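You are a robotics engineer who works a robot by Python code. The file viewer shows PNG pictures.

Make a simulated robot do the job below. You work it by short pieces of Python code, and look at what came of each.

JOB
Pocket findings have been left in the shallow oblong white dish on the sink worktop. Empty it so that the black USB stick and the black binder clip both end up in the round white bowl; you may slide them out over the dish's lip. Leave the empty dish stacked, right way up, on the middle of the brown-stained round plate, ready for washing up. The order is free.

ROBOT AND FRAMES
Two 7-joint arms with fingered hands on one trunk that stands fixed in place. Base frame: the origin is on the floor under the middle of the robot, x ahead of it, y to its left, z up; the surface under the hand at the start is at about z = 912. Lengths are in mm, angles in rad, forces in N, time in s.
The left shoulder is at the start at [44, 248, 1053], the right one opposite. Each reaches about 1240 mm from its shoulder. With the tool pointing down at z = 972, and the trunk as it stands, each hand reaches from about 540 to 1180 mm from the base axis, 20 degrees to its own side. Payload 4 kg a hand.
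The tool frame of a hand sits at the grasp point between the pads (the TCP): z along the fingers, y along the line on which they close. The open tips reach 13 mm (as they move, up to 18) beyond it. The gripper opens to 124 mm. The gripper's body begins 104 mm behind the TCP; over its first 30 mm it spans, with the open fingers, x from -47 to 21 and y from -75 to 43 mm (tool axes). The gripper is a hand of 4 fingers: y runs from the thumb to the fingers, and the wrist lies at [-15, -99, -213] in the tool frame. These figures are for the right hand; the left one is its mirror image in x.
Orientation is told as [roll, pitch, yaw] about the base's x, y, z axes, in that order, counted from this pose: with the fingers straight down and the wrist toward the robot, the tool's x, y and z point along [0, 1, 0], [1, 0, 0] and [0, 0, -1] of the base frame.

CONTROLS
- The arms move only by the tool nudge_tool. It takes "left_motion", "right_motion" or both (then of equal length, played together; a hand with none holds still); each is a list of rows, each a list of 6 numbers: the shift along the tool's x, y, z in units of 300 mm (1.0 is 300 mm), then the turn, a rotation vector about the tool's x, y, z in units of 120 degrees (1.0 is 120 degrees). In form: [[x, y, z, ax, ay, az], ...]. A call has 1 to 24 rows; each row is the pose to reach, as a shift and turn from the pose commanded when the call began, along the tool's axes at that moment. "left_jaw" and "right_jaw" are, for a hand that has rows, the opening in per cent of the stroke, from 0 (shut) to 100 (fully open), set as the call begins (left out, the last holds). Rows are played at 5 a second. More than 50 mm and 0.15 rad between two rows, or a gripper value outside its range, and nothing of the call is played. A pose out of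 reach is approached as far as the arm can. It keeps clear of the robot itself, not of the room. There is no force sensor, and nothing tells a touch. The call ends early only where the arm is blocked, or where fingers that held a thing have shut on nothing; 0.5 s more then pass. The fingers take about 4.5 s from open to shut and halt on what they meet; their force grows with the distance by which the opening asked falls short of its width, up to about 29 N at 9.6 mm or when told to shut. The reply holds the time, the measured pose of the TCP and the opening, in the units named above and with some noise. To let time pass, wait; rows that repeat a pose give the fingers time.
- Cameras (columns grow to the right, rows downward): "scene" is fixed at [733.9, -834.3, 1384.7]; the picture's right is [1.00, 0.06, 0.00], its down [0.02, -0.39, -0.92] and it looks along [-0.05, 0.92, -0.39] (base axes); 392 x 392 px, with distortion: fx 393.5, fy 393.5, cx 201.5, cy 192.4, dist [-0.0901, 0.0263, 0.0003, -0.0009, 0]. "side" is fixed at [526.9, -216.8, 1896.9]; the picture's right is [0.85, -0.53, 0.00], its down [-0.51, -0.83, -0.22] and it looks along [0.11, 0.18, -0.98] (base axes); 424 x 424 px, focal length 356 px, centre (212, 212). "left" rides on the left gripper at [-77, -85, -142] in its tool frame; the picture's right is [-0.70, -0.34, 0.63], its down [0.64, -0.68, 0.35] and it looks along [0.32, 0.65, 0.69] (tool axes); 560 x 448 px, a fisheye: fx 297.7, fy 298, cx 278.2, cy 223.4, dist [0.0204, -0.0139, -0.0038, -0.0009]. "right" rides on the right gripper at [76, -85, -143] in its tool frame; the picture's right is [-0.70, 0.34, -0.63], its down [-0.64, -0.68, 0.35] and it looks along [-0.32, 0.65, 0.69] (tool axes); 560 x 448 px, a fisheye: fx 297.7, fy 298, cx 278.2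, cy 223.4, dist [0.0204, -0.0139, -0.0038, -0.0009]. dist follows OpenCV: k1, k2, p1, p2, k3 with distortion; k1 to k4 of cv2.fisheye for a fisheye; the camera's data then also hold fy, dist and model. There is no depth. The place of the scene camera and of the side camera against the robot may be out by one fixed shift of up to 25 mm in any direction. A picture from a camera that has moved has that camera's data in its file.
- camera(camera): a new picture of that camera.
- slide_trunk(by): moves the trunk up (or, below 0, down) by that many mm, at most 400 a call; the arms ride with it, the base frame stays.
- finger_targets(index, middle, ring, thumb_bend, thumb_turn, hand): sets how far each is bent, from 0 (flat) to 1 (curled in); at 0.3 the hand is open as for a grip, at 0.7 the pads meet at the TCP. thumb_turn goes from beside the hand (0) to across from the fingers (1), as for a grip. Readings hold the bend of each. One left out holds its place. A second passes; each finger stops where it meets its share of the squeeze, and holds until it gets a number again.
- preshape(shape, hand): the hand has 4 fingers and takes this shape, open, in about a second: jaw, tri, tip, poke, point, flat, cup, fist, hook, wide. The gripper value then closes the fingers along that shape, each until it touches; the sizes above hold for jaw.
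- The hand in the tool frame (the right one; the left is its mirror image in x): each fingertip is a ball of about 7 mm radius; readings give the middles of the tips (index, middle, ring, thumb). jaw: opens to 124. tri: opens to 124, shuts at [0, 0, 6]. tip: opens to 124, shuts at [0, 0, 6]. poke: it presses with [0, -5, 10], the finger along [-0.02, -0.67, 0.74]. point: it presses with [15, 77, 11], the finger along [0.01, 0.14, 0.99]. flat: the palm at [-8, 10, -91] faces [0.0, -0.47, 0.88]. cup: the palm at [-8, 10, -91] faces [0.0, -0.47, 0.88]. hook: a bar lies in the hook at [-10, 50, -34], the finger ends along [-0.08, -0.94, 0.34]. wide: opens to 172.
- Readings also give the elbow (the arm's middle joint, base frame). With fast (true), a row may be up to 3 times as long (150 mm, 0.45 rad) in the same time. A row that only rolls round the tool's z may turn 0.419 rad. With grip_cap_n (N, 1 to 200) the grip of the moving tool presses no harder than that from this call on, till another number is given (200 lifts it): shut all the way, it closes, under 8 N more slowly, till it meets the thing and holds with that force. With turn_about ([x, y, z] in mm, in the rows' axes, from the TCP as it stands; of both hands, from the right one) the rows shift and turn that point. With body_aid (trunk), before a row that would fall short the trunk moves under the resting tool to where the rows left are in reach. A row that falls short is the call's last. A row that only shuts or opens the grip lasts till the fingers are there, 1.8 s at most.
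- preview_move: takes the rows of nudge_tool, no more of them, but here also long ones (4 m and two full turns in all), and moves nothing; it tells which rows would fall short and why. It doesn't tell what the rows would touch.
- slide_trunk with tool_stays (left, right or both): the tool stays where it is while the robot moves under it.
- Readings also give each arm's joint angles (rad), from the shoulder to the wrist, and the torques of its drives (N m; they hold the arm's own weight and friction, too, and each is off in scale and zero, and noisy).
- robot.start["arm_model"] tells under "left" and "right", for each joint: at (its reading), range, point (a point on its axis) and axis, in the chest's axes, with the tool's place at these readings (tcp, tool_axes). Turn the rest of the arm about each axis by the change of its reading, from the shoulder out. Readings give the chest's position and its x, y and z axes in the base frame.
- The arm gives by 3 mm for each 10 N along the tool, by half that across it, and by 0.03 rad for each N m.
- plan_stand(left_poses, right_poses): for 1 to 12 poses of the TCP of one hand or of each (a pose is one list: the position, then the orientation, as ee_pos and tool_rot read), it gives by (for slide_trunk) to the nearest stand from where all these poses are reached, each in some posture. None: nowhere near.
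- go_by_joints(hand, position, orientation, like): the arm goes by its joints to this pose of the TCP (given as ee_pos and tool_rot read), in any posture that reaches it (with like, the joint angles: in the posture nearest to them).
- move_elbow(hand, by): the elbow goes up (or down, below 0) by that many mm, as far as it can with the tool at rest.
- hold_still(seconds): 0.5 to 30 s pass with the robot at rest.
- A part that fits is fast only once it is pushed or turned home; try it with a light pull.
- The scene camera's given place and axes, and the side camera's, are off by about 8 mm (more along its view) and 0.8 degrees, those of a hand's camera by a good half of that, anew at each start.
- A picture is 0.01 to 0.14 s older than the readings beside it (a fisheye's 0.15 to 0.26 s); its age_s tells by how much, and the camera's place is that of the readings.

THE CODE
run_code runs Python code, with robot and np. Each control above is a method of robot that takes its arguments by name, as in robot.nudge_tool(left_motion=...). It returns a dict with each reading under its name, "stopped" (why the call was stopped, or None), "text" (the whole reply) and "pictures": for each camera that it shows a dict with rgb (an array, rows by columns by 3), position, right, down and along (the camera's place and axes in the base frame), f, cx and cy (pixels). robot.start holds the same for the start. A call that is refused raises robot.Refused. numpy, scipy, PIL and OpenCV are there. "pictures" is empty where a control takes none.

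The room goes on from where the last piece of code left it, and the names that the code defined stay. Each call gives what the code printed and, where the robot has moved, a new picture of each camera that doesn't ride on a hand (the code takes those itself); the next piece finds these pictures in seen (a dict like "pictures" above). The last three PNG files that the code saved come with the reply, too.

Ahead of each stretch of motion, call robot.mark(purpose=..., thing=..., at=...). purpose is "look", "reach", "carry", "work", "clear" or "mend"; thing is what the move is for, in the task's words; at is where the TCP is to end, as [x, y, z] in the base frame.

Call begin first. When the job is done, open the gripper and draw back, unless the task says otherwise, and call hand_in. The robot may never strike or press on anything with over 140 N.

Request:
begin()

```text
The code runs in /workdir/runs/start0.
time: 0.0
left_ee_pos: [784.6, 150.5, 1220.4]
left_tool_rot: [0.0, 0.002, 0.001]
left_width: 123.5
left_shape: jaw
left_bend: [0.3, 0.3, 0.3, 0.3, 0.98]
left_fingertips: [[-7.8, 68.6, 4.7], [9.2, 68.4, 5.6], [26.3, 69.9, 0.3], [-0.2, -69.0, 0.8]]
left_joint angles: [1.742, 0.454, -0.745, 1.611, 0.955, -2.018, 0.77]
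left_joint torques: [35.97, 0.53, 9.77, 2.77, -0.55, 1.22, 0.13]
left_elbow: [519.4, 453.3, 1084.4]
right_ee_pos: [517.3, -365.6, 1239.1]
right_tool_rot: [0.0, 0.001, -0.001]
right_width: 123.8
right_shape: jaw
right_bend: [0.3, 0.3, 0.3, 0.3, 0.98]
right_fingertips: [[7.8, 69.4, 4.5], [-9.1, 69.3, 5.1], [-25.7, 69.6, -0.5], [-0.5, -68.5, 0.1]]
right_joint angles: [1.861, 1.089, -0.716, 2.103, -1.588, 2.016, -2.234]
right_joint torques: [25.34, -3.78, 10.24, -5.46, -0.47, -0.64, 0.21]
right_elbow: [299.3, -699.8, 1112.7]
trunk travel left (down, up): [-217.0, 260.0]
chest position: [9.5, -1.1, 1057.9]
chest axes: [[0.9859, 0.0003, -0.1674], [0.0, 1.0, 0.0018], [0.1674, -0.0018, 0.9859]]
at 0 s; pictures: scene, side
```

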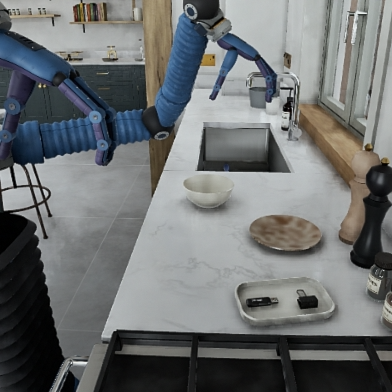

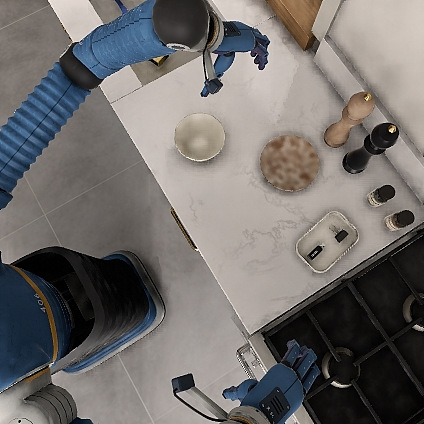

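```python
import cv2, json
from PIL import Image
print(robot.start.keys())
for k,v in robot.start['pictures'].items():
    print(k, {a:b for a,b in v.items() if a!='rgb'})
print(robot.start['arm_model'])
P={}
for c in ['scene','side','left','right']:
    r=robot.camera(camera=c)
    P[c]=r['pictures'][c]
    print(c,{a:b for a,b in P[c].items() if a!='rgb'})
def save(img,name,box=None,s=3):
    if box: img=img[box[1]:box[3],box[0]:box[2]]
    Image.fromarray(cv2.resize(np.ascontiguousarray(img),None,fx=s,fy=s,interpolation=cv2.INTER_CUBIC)).save(name)
save(P['scene']['rgb'],'scene.png',(150,150,392,350),5)
save(P['side']['rgb'],'side.png',(160,80,424,300),5)
save(np.hstack([P['left']['rgb'],P['right']['rgb']]),'hands.png',None,1.5)
```

```text
dict_keys(['stopped', 'text', 'time', 'left_ee_pos', 'left_tool_rot', 'left_width', 'left_shape', 'left_bend', 'left_fingertips', 'left_joint angles', 'left_joint torques', 'left_elbow', 'right_ee_pos', 'right_tool_rot', 'right_width', 'right_shape', 'right_bend', 'right_fingertips', 'right_joint angles', 'right_joint torques', 'right_elbow', 'trunk travel left (down, up)', 'chest position', 'chest axes', 'pictures', 'arm_model'])
scene {'position': array([ 733.9, -834.3, 1384.7]), 'right': array([0.9984, 0.0561, 0.    ]), 'down': array([ 0.022 , -0.3914, -0.92  ]), 'along': array([-0.0516,  0.9185, -0.392 ]), 'f': 393.5, 'cx': 201.5, 'cy': 192.4, 'fy': 393.5, 'dist': array([-0.0901,  0.0263,  0.0003, -0.0009,  0.    ]), 'model': 'radial', 'age_s': 0.087}
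right {'position': array([ 429.7, -288. , 1381.3]), 'right': array([ 0.3371, -0.697 ,  0.6329]), 'down': array([-0.6835, -0.6435, -0.3446]), 'along': array([ 0.6475, -0.3164, -0.6933]), 'f': 297.7, 'cx': 278.2, 'cy': 223.4, 'fy': 298.0, 'dist': array([ 0.0204, -0.0139, -0.0038, -0.0009]), 'model': 'fisheye', 'age_s': 0.183}
left {'position': array([ 698.4,   72.9, 1361.6]), 'right': array([-0.3378, -0.6953, -0.6344]), 'down': array([-0.6821,  0.6453, -0.344 ]), 'along': array([ 0.6485,  0.3165, -0.6923]), 'f': 297.7, 'cx': 278.2, 'cy': 223.4, 'fy': 298.0, 'dist': array([ 0.0204, -0.0139, -0.0038, -0.0009]), 'model': 'fisheye', 'age_s': 0.215}
side {'position': array([ 526.9, -216.8, 1896.9]), 'right': array([ 0.8502, -0.5265,  0.    ]), 'down': array([-0.514 , -0.83  , -0.2167]), 'along': array([ 0.1141,  0.1842, -0.9762]), 'f': 356.2, 'cx': 212.0, 'cy': 212.0, 'age_s': 0.071}
{'left': {'at': [1.74254, 0.45326, -0.7456, 1.61024, 0.95539, -2.01743, 0.76986], 'range': [[-1.15192, 2.96706], [-0.40143, 2.56563], [-2.56563, 2.56563], [0.03491, 2.51327], [-2.86234, 2.86234], [-2.00713, 2.00713], [-3.00197, 3.00197]], 'point': [[34.1, 164.7, 1.0], [34.1, 250.0, 0.8], [172.2, 318.3, 25.4], [500.3, 455.5, 111.2], [552.5, 374.5, 236.3], [594.2, 170.4, 487.6], [634.3, 170.3, 450.0]], 'axis': [[-0.0003, -1.0, 0.0018], [-0.1762, 0.0018, 0.9844], [-0.8851, -0.438, -0.1576], [0.436, -0.6617, -0.6099], [-0.1278, 0.6254, -0.7698], [-0.4757, -0.7197, -0.5057], [-0.7297, 0.0019, 0.6837]], 'slides': [False, False, False, False, False, False, False], 'tcp': [728.3, 154.9, 294.5], 'tool_axes': [[-0.0003, 1.0, -0.003], [0.9852, 0.0008, 0.1713], [0.1713, -0.0029, -0.9852]]}, 'right': {'at': [1.86104, 1.08909, -0.71576, 2.10277, -1.5879, 2.01673, -2.2342], 'range': [[-1.15192, 2.96706], [-0.40143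, 2.56563], [-2.56563, 2.56563], [0.03491, 2.51327], [-2.86234, 2.86234], [-2.00713, 2.00713], [-3.00197, 3.00197]], 'point': [[34.0, -160.8, 1.6], [33.9, -246.1, 1.7], [103.0, -384.4, 23.0], [276.6, -695.7, 105.3], [306.8, -608.5, 233.4], [328.1, -375.9, 461.4], [368.3, -376.0, 423.8]], 'axis': [[-0.0003, -1.0, 0.0018], [0.2913, -0.0018, -0.9566], [0.443, -0.8861, 0.1366], [-0.831, -0.3486, 0.4335], [0.0653, 0.7128, 0.6984], [-0.5382, 0.6145, -0.5768], [0.7299, -0.0023, -0.6835]], 'slides': [False, False, False, False, False, False, False], 'tcp': [462.3, -361.5, 268.3], 'tool_axes': [[0.0005, 1.0, -0.0028], [0.9852, -0.0001, 0.1716], [0.1716, -0.0028, -0.9852]]}}
scene {'position': array([ 733.9, -834.3, 1384.7]), 'right': array([0.9984, 0.0561, 0.    ]), 'down': array([ 0.022 , -0.3914, -0.92  ]), 'along': array([-0.0516,  0.9185, -0.392 ]), 'f': 393.5, 'cx': 201.5, 'cy': 192.4, 'fy': 393.5, 'dist': array([-0.0901,  0.0263,  0.0003, -0.0009,  0.    ]), 'model': 'radial', 'age_s': 0.087}
side {'position': array([ 526.9, -216.8, 1896.9]), 'right': array([ 0.8502, -0.5265,  0.    ]), 'down': array([-0.514 , -0.83  , -0.2167]), 'along': array([ 0.1141,  0.1842, -0.9762]), 'f': 356.2, 'cx': 212.0, 'cy': 212.0, 'age_s': 0.071}
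left {'position': array([ 698.4,   72.9, 1361.6]), 'right': array([-0.3378, -0.6953, -0.6344]), 'down': array([-0.6821,  0.6453, -0.344 ]), 'along': array([ 0.6485,  0.3165, -0.6923]), 'f': 297.7, 'cx': 278.2, 'cy': 223.4, 'fy': 298.0, 'dist': array([ 0.0204, -0.0139, -0.0038, -0.0009]), 'model': 'fisheye', 'age_s': 0.215}
right {'position': array([ 429.7, -288. , 1381.3]), 'right': array([ 0.3371, -0.697 ,  0.6329]), 'down': array([-0.6835, -0.6435, -0.3446]), 'along': array([ 0.6475, -0.3164, -0.6933]), 'f': 297.7, 'cx': 278.2, 'cy': 223.4, 'fy': 298.0, 'dist': array([ 0.0204, -0.0139, -0.0038, -0.0009]), 'model': 'fisheye', 'age_s': 0.183}
at 0 s; pictures: scene.png, side.png, hands.png
```

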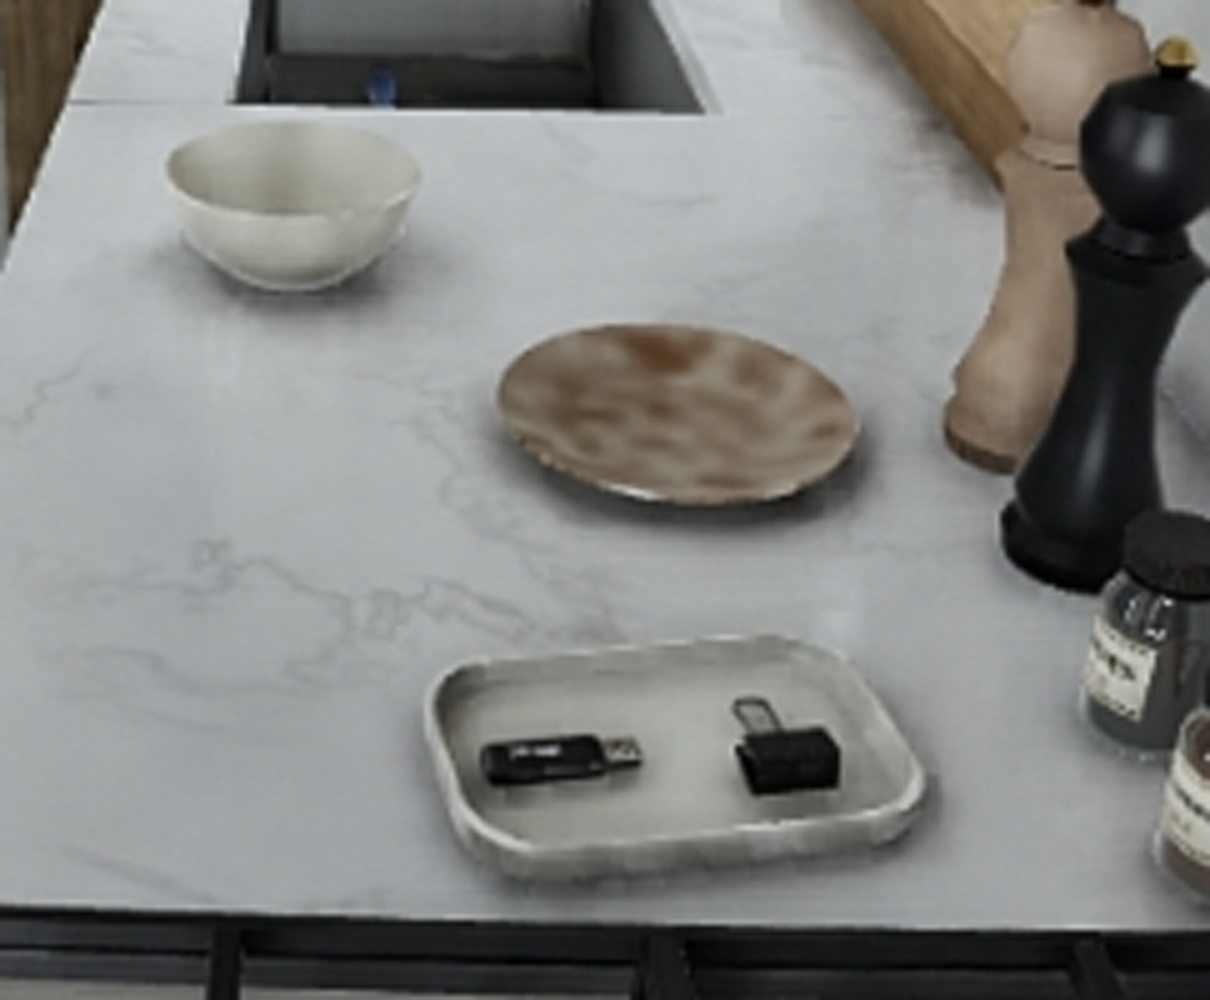

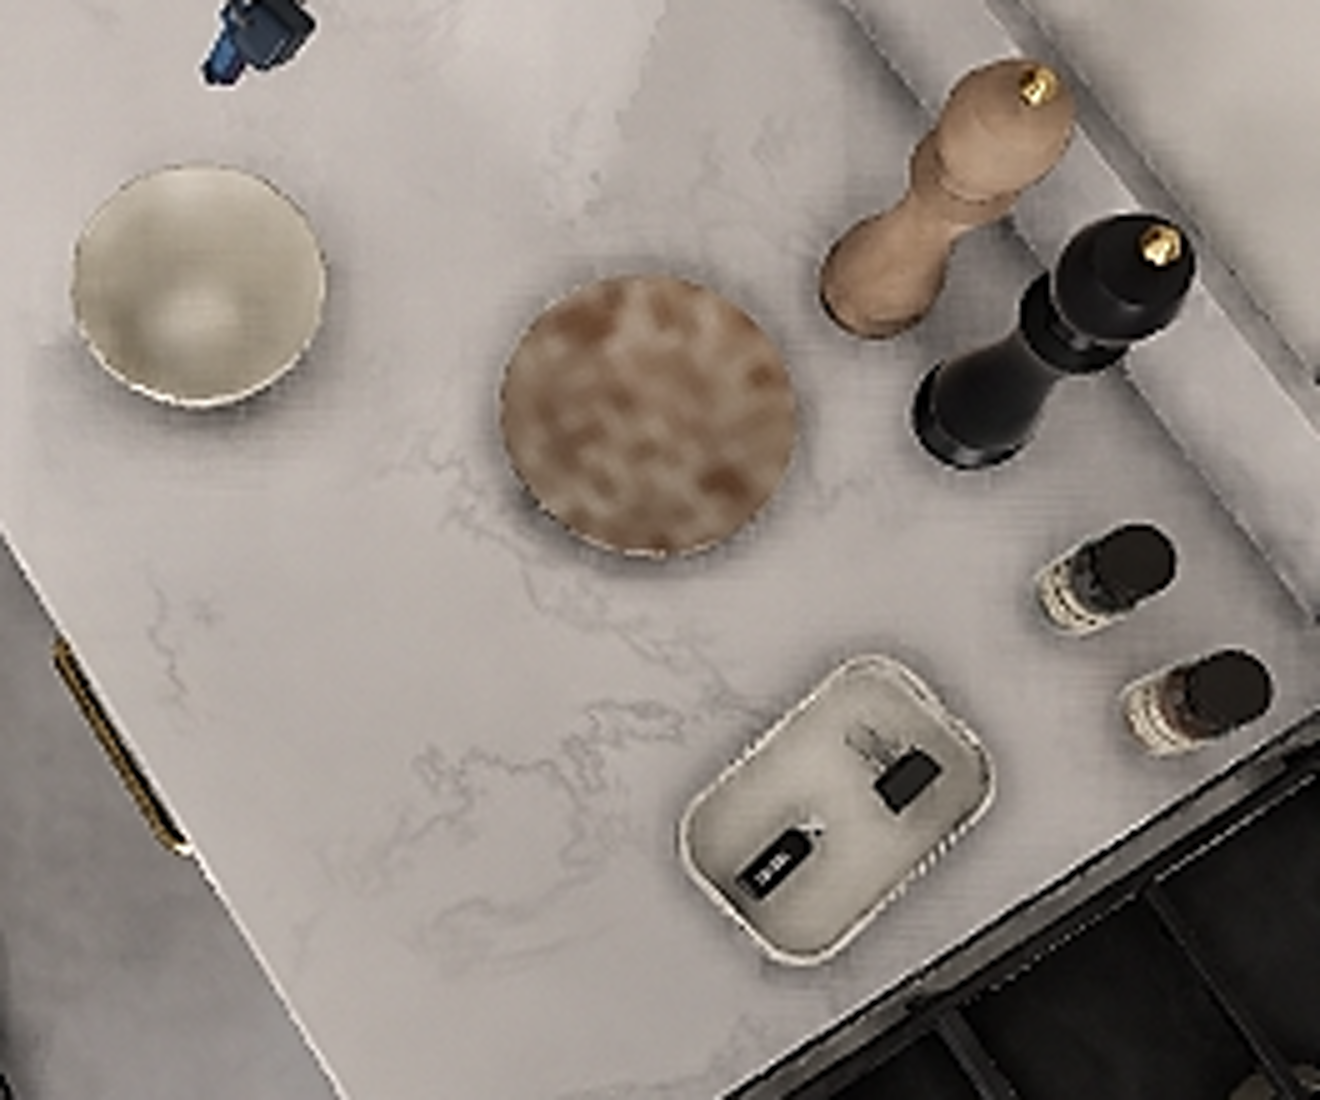

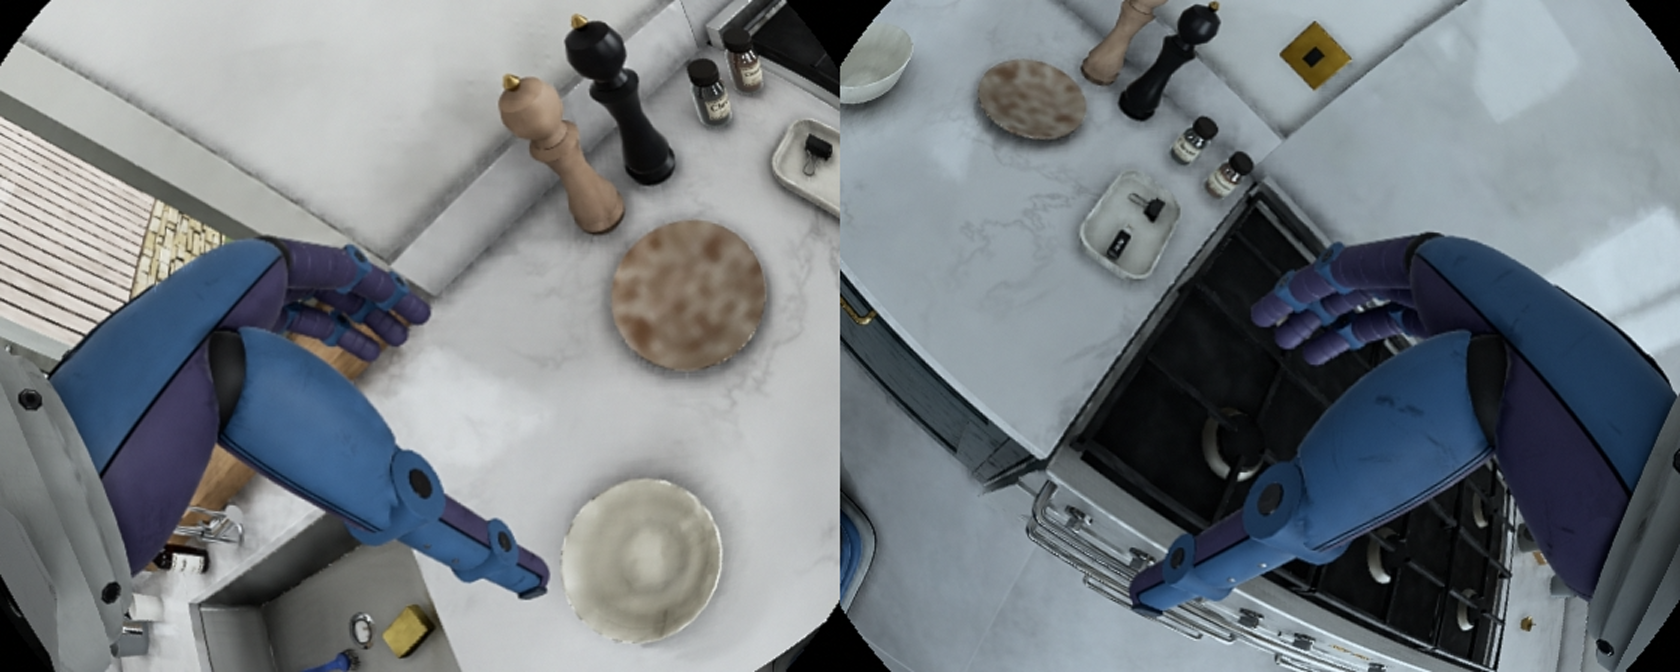

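```python
from scipy.spatial.transform import Rotation as Rot
from scipy.optimize import least_squares
def Kof(c): return np.array([[c['f'],0,c['cx']],[0,c.get('fy',c['f']),c['cy']],[0,0,1.]])
def Rc(c):
    R=np.array([c['right'],c['down'],c['along']],float)
    u,_,vt=np.linalg.svd(R); return u@vt
def proj(c,X):
    X=np.atleast_2d(np.array(X,float)); Y=(X-c['position'])@Rc(c).T
    K=Kof(c)
    if c.get('model')=='fisheye':
        r=np.hypot(Y[:,0],Y[:,1]); th=np.arctan2(r,Y[:,2]); k=c['dist']
        td=th*(1+k[0]*th**2+k[1]*th**4+k[2]*th**6+k[3]*th**8)
        return np.c_[K[0,0]*td*Y[:,0]/r+K[0,2],K[1,1]*td*Y[:,1]/r+K[1,2]]
    d=np.array(c.get('dist',np.zeros(5)),float)
    return cv2.projectPoints(Y.reshape(-1,1,3),np.zeros(3),np.zeros(3),K,d)[0].reshape(-1,2)
def ray(c,uv):
    uv=np.atleast_2d(np.array(uv,float)); K=Kof(c)
    if c.get('model')=='fisheye':
        x=(uv[:,0]-K[0,2])/K[0,0]; y=(uv[:,1]-K[1,2])/K[1,1]; td=np.hypot(x,y); th=td.copy(); k=c['dist']
        for i in range(30): th=td/(1+k[0]*th**2+k[1]*th**4+k[2]*th**6+k[3]*th**8)
        v=np.c_[np.sin(th)*x/td,np.sin(th)*y/td,np.cos(th)]
    else:
        d=np.array(c.get('dist',np.zeros(5)),float)
        n=cv2.undistortPoints(uv.reshape(-1,1,2),K,d).reshape(-1,2); v=np.c_[n,np.ones(len(n))]
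        v/=np.linalg.norm(v,axis=1)[:,None]
    return v@Rc(c)
def onz(c,uv,z):
    d=ray(c,uv); t=(z-c['position'][2])/d[:,2]
    return c['position']+d*t[:,None]
def tri(obs):
    A=np.zeros((3,3));b=np.zeros(3)
    for c,uv in obs:
        d=ray(c,uv)[0]; M=np.eye(3)-np.outer(d,d); A+=M; b+=M@c['position']
    X=np.linalg.solve(A,b)
    return X,[ (proj(c,X)[0]-np.array(uv)).round(1) for c,uv in obs]
def grab(name,n=6):
    ims=[]
    for i in range(n):
        c=robot.camera(camera=name)['pictures'][name]; ims.append(c['rgb'].astype(float))
    c=dict(c); c['rgb']=np.mean(ims,0).round().astype(np.uint8); return c
A0={c:grab(c) for c in ['scene','side','left','right']}
def zoom(c,box,s,name,pts=None,grid=True):
    img=c['rgb'][box[1]:box[3],box[0]:box[2]]
    im=cv2.resize(np.ascontiguousarray(img),None,fx=s,fy=s,interpolation=cv2.INTER_CUBIC)
    if grid:
        for u in range((box[0]//10+1)*10,box[2],10):
            x=int((u-box[0]+.5)*s); cv2.line(im,(x,0),(x,8),(255,0,0),1); cv2.putText(im,str(u),(x-12,20),0,0.4,(255,0,0),1)
        for v in range((box[1]//10+1)*10,box[3],10):
            y=int((v-box[1]+.5)*s); cv2.line(im,(0,y),(8,y),(255,0,0),1); cv2.putText(im,str(v),(10,y+4),0,0.4,(255,0,0),1)
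    if pts is not None:
        for X,col in pts:
            for u,v in proj(c,X):
                if abs(u)<5000 and abs(v)<5000: cv2.circle(im,(int((u-box[0]+.5)*s),int((v-box[1]+.5)*s)),1,col,-1)
    if name: Image.fromarray(im).save(name)
    return im
zoom(A0['scene'],(225,265,345,335),10,'a.png')
zoom(A0['side'],(285,200,370,285),10,'b.png')
zoom(A0['right'],(150,105,240,195),10,'c.png')
print(robot.camera(camera='side')['time'])
```

```text
Traceback (most recent call last):
  File "code2", line 60, in <module>
    print(robot.camera(camera='side')['time'])
          ~~~~~~~~~~~~~~~~~~~~~~~~~~~^^^^^^^^
KeyError: 'time'
at 0 s; pictures: a.png, b.png, c.png
```

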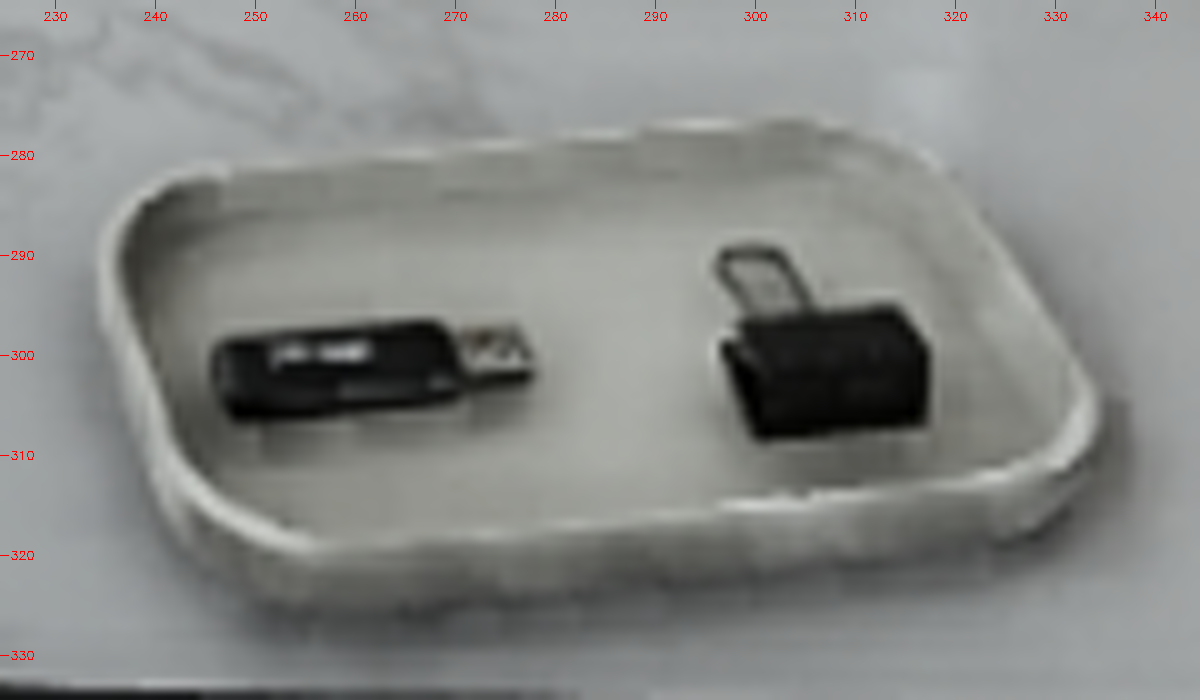

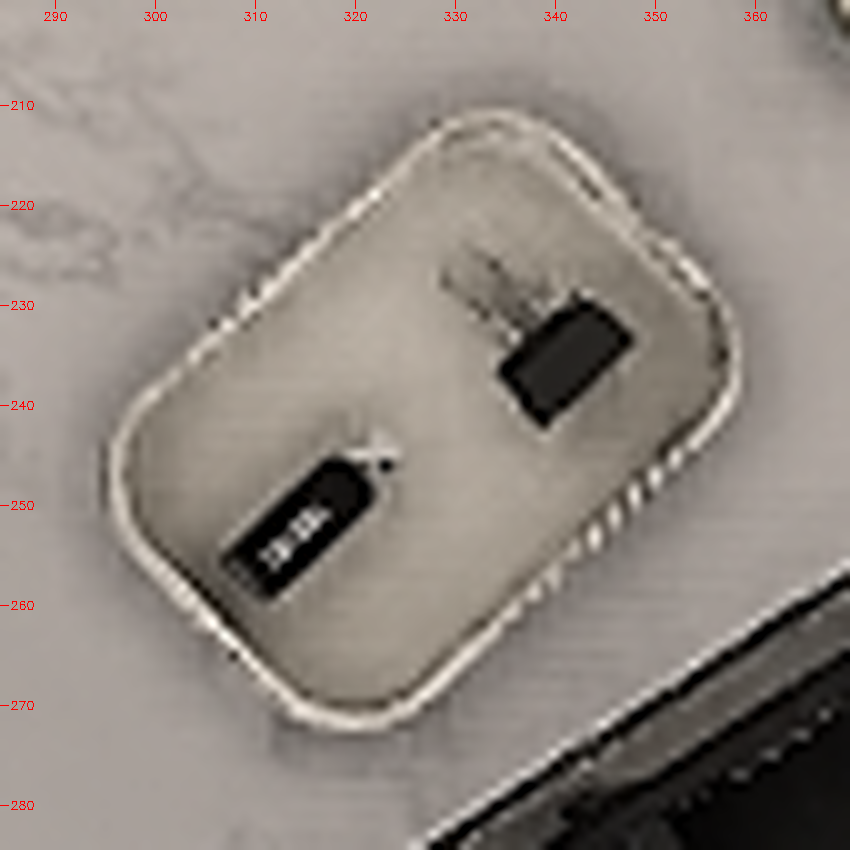

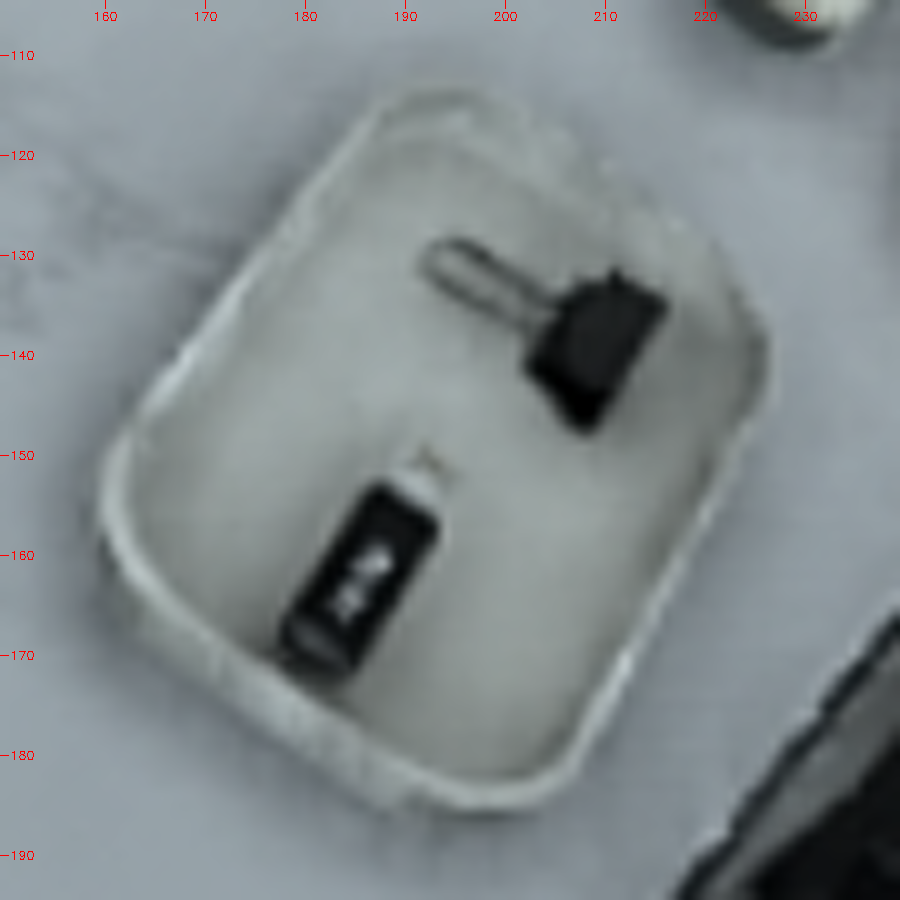

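```python
zoom(A0['left'],(320,0,560,260),5,'a.png')
zoom(A0['right'],(0,0,300,200),4,'b.png')
zoom(A0['left'],(360,300,500,440),6,'c.png')
for n,uv in [('scene',(257,299.7)),('side',(314,253.3)),('right',(185.7,162.7))]:
    print(n,onz(A0[n],uv,925))
print(tri([(A0[n],uv) for n,uv in [('scene',(257,299.7)),('side',(314,253.3)),('right',(185.7,162.7))]]))
```

```text
scene [[ 802.7178238 -250.6607875  925.       ]]
side [[ 816.08904875 -277.73215471  925.        ]]
right [[ 807.499808   -261.93658724  925.        ]]
(array([ 803.72547682, -269.19420344,  938.32401224]), [array([1.8, 0.6]), array([-4.2, -0.8]), array([4.5, 0.2])])
at 0 s; pictures: a.png, b.png, c.png
```

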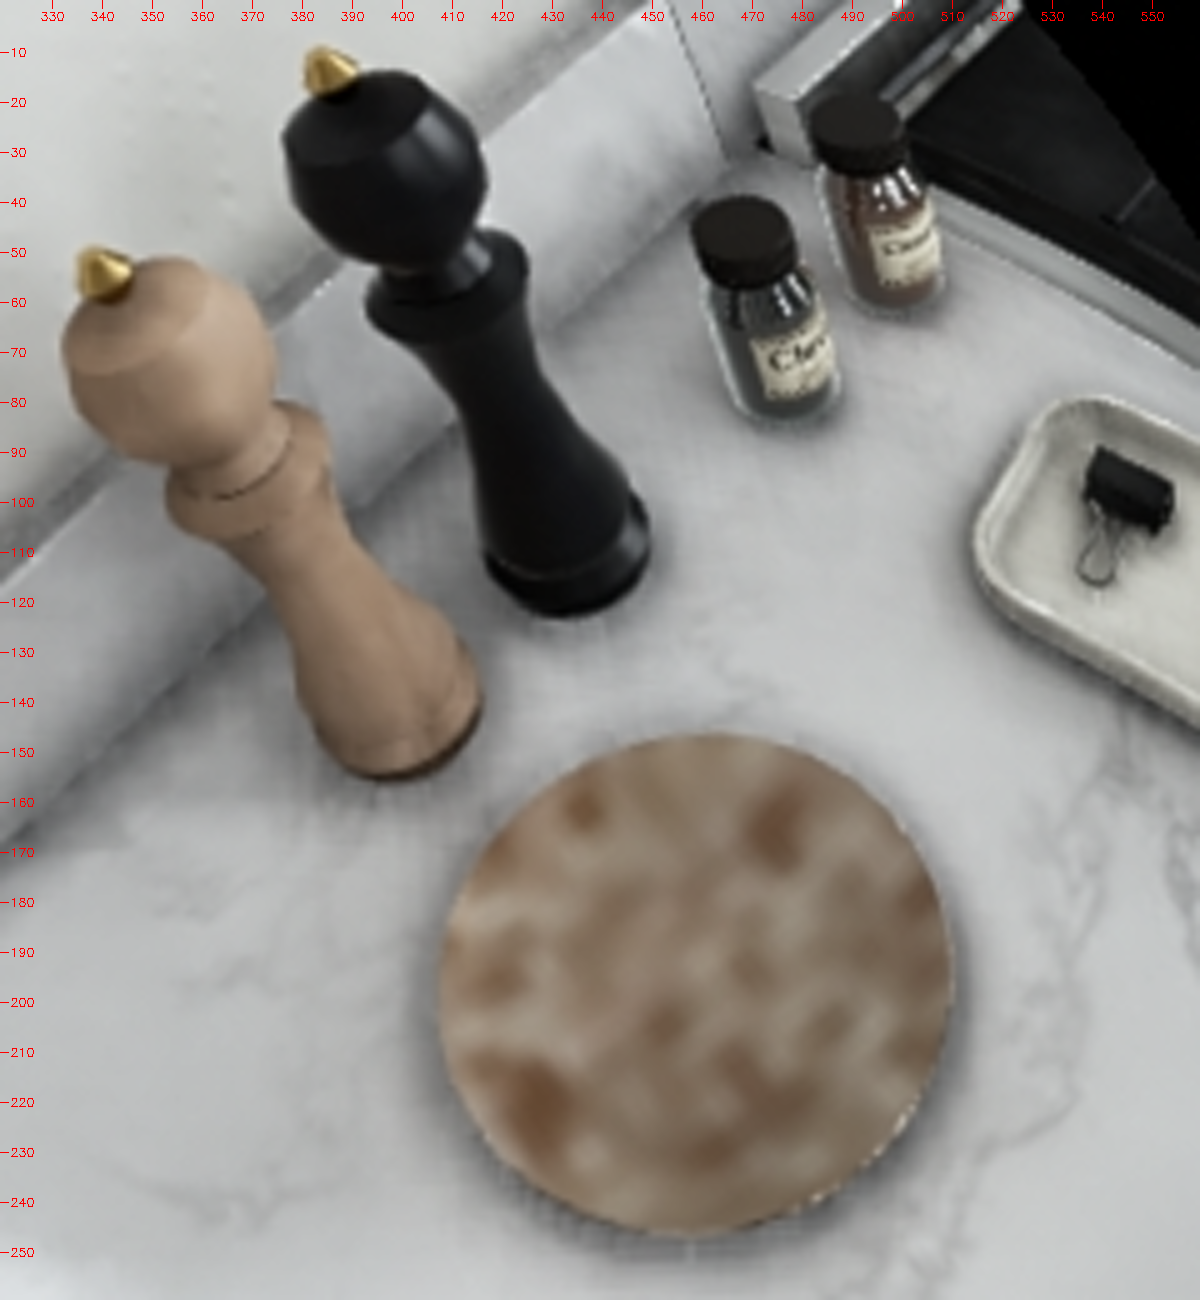

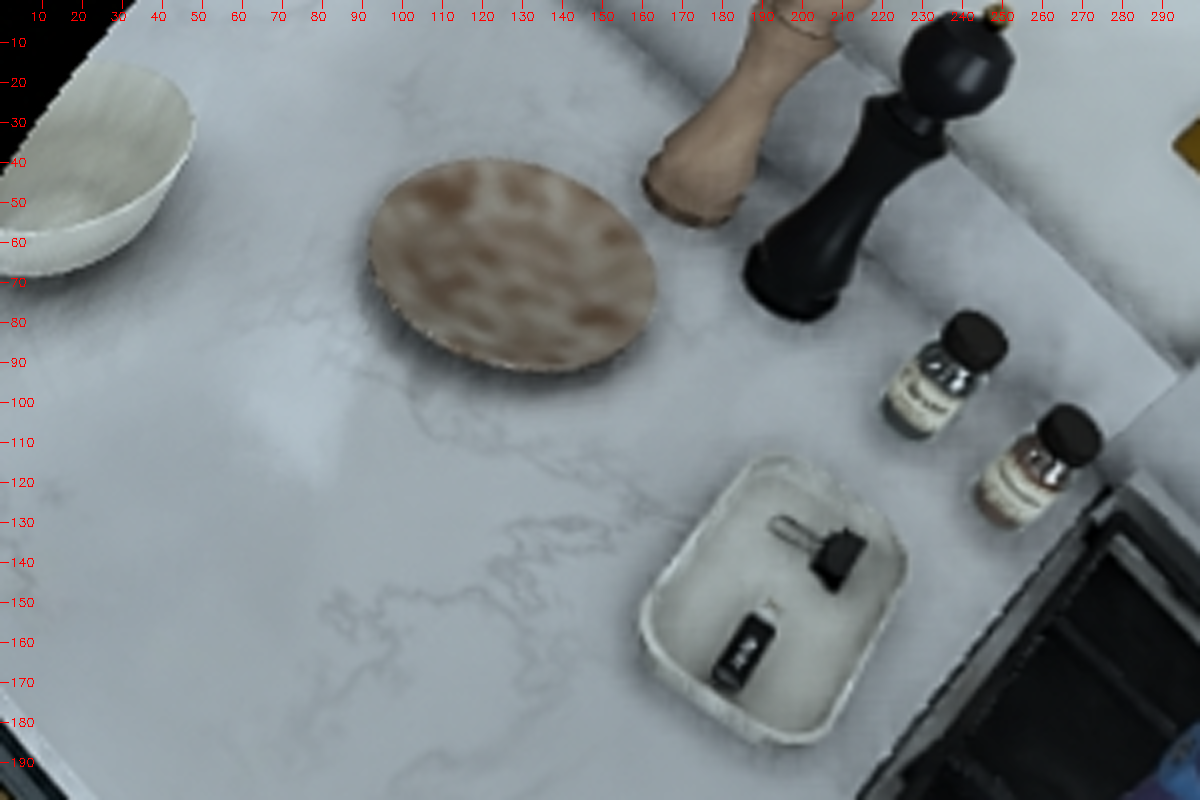

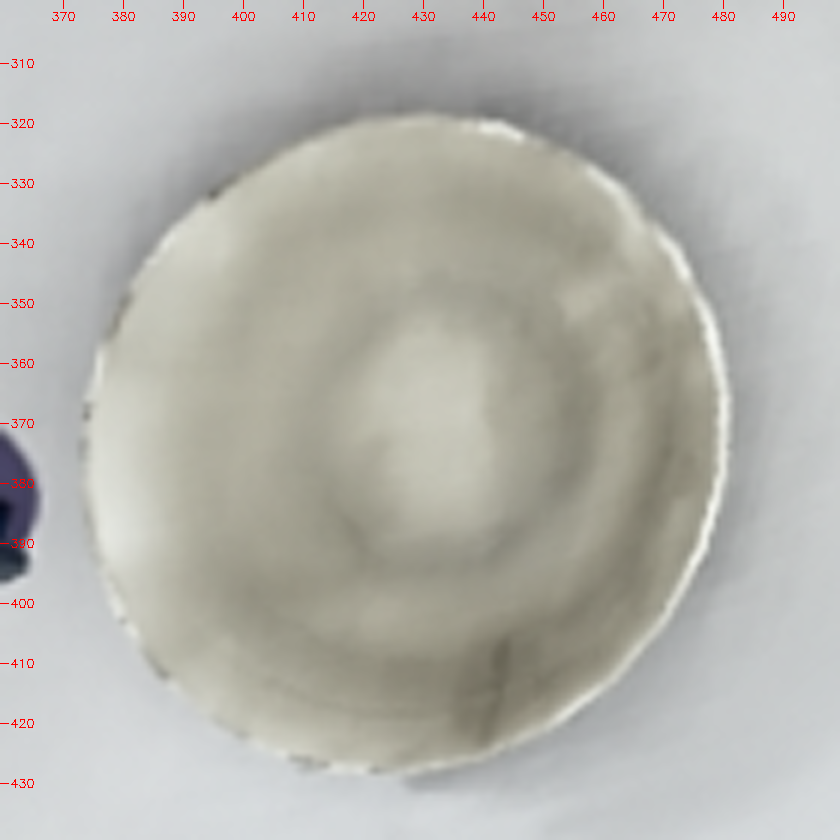

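```python
zoom(A0['scene'],(170,135,392,345),5,'a.png')
zoom(A0['side'],(160,80,424,260),5,'b.png')
```

```text
at 0 s; pictures: a.png, b.png
```

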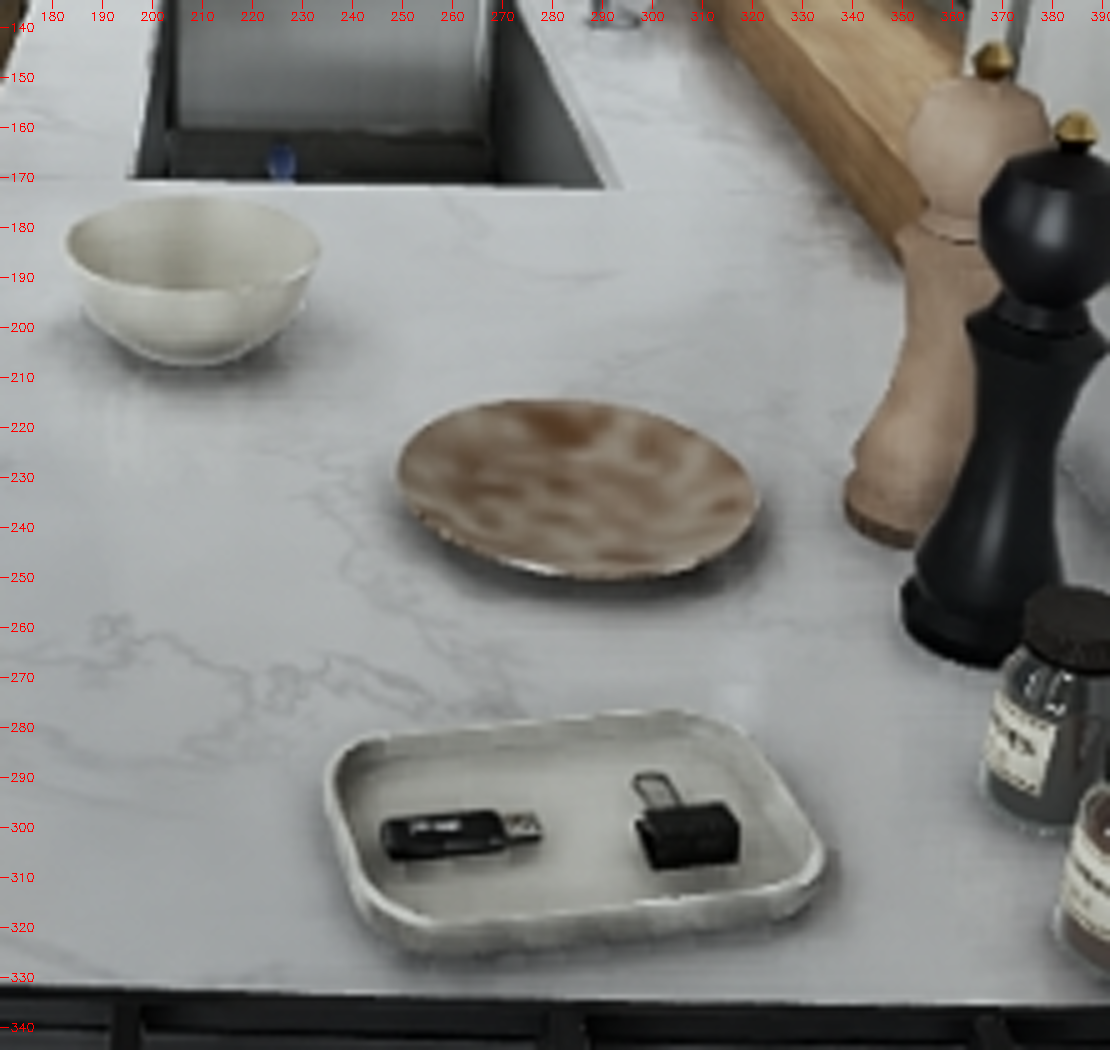

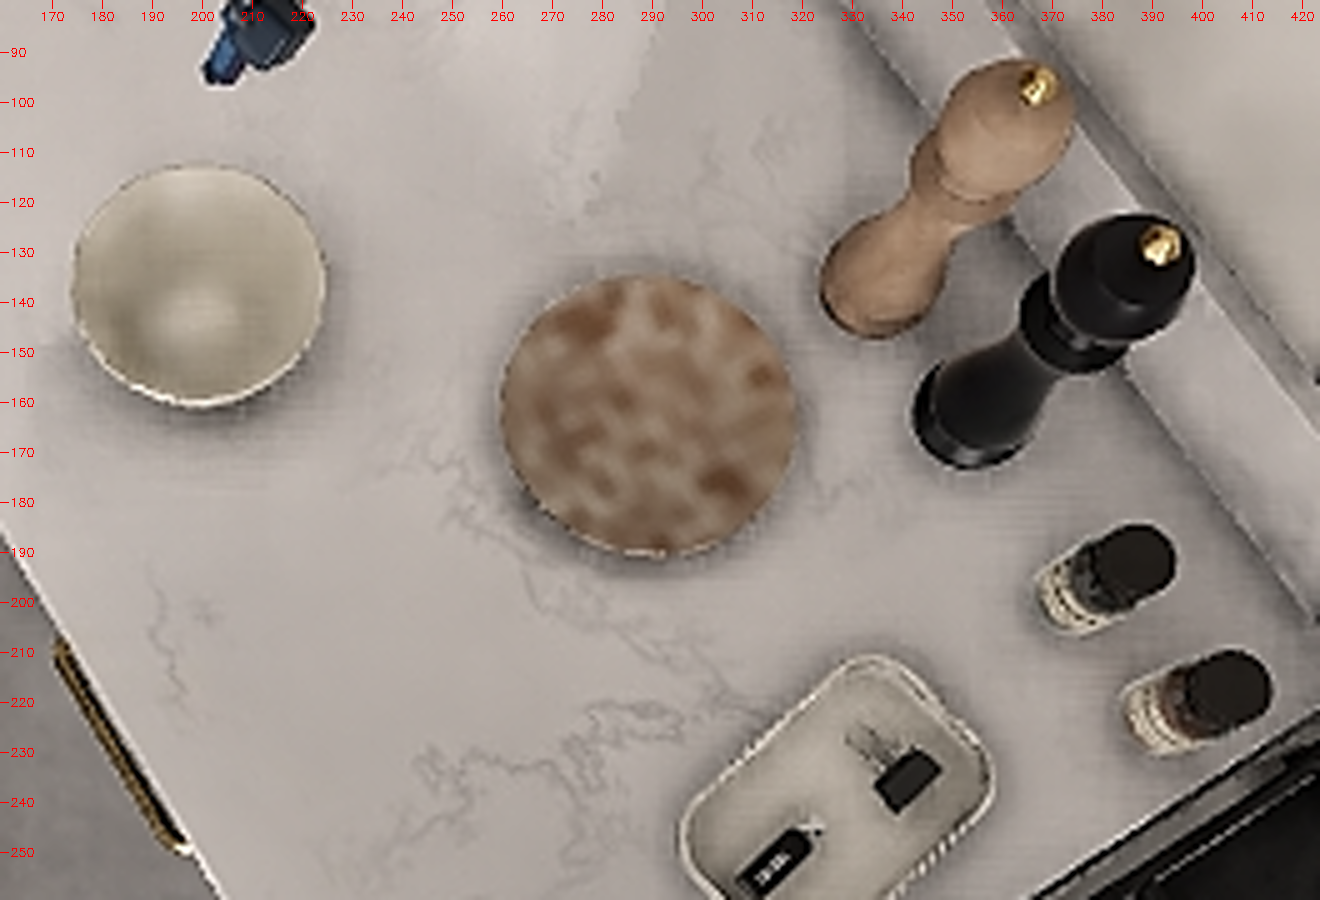

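```python
R0=np.array([[0,1,0],[1,0,0],[0,0,-1.]]).T
def Rtool(rpy): return Rot.from_euler('xyz',rpy).as_matrix()@R0
def rpy_of(R): return Rot.from_matrix(R@R0.T).as_euler('xyz')
S=robot.start
def tips(S,h): return np.array(S[h+'_ee_pos'])+np.array(S[h+'_fingertips'])@Rtool(S[h+'_tool_rot']).T
TL,TR=tips(S,'left'),tips(S,'right')
pts=[(TL,(255,255,0)),(TR,(0,255,0))]
a=zoom(A0['right'],(265,180,345,260),7,None,pts); b=zoom(A0['right'],(180,345,260,425),7,None,pts)
c=zoom(A0['left'],(215,180,295,260),7,None,pts); d=zoom(A0['left'],(300,335,380,415),7,None,pts)
Image.fromarray(np.vstack([np.hstack([a,b]),np.hstack([c,d])])).save('a.png')
a=zoom(A0['scene'],(195,50,295,120),7,None,pts); b=zoom(A0['scene'],(40,110,140,180),7,None,pts)
c=zoom(A0['side'],(185,35,285,105),7,None,pts); d=zoom(A0['side'],(220,335,320,405),7,None,pts)
Image.fromarray(np.vstack([np.hstack([a,b]),np.hstack([c,d])])).save('b.png')
```

```text
at 0 s; pictures: a.png, b.png
```

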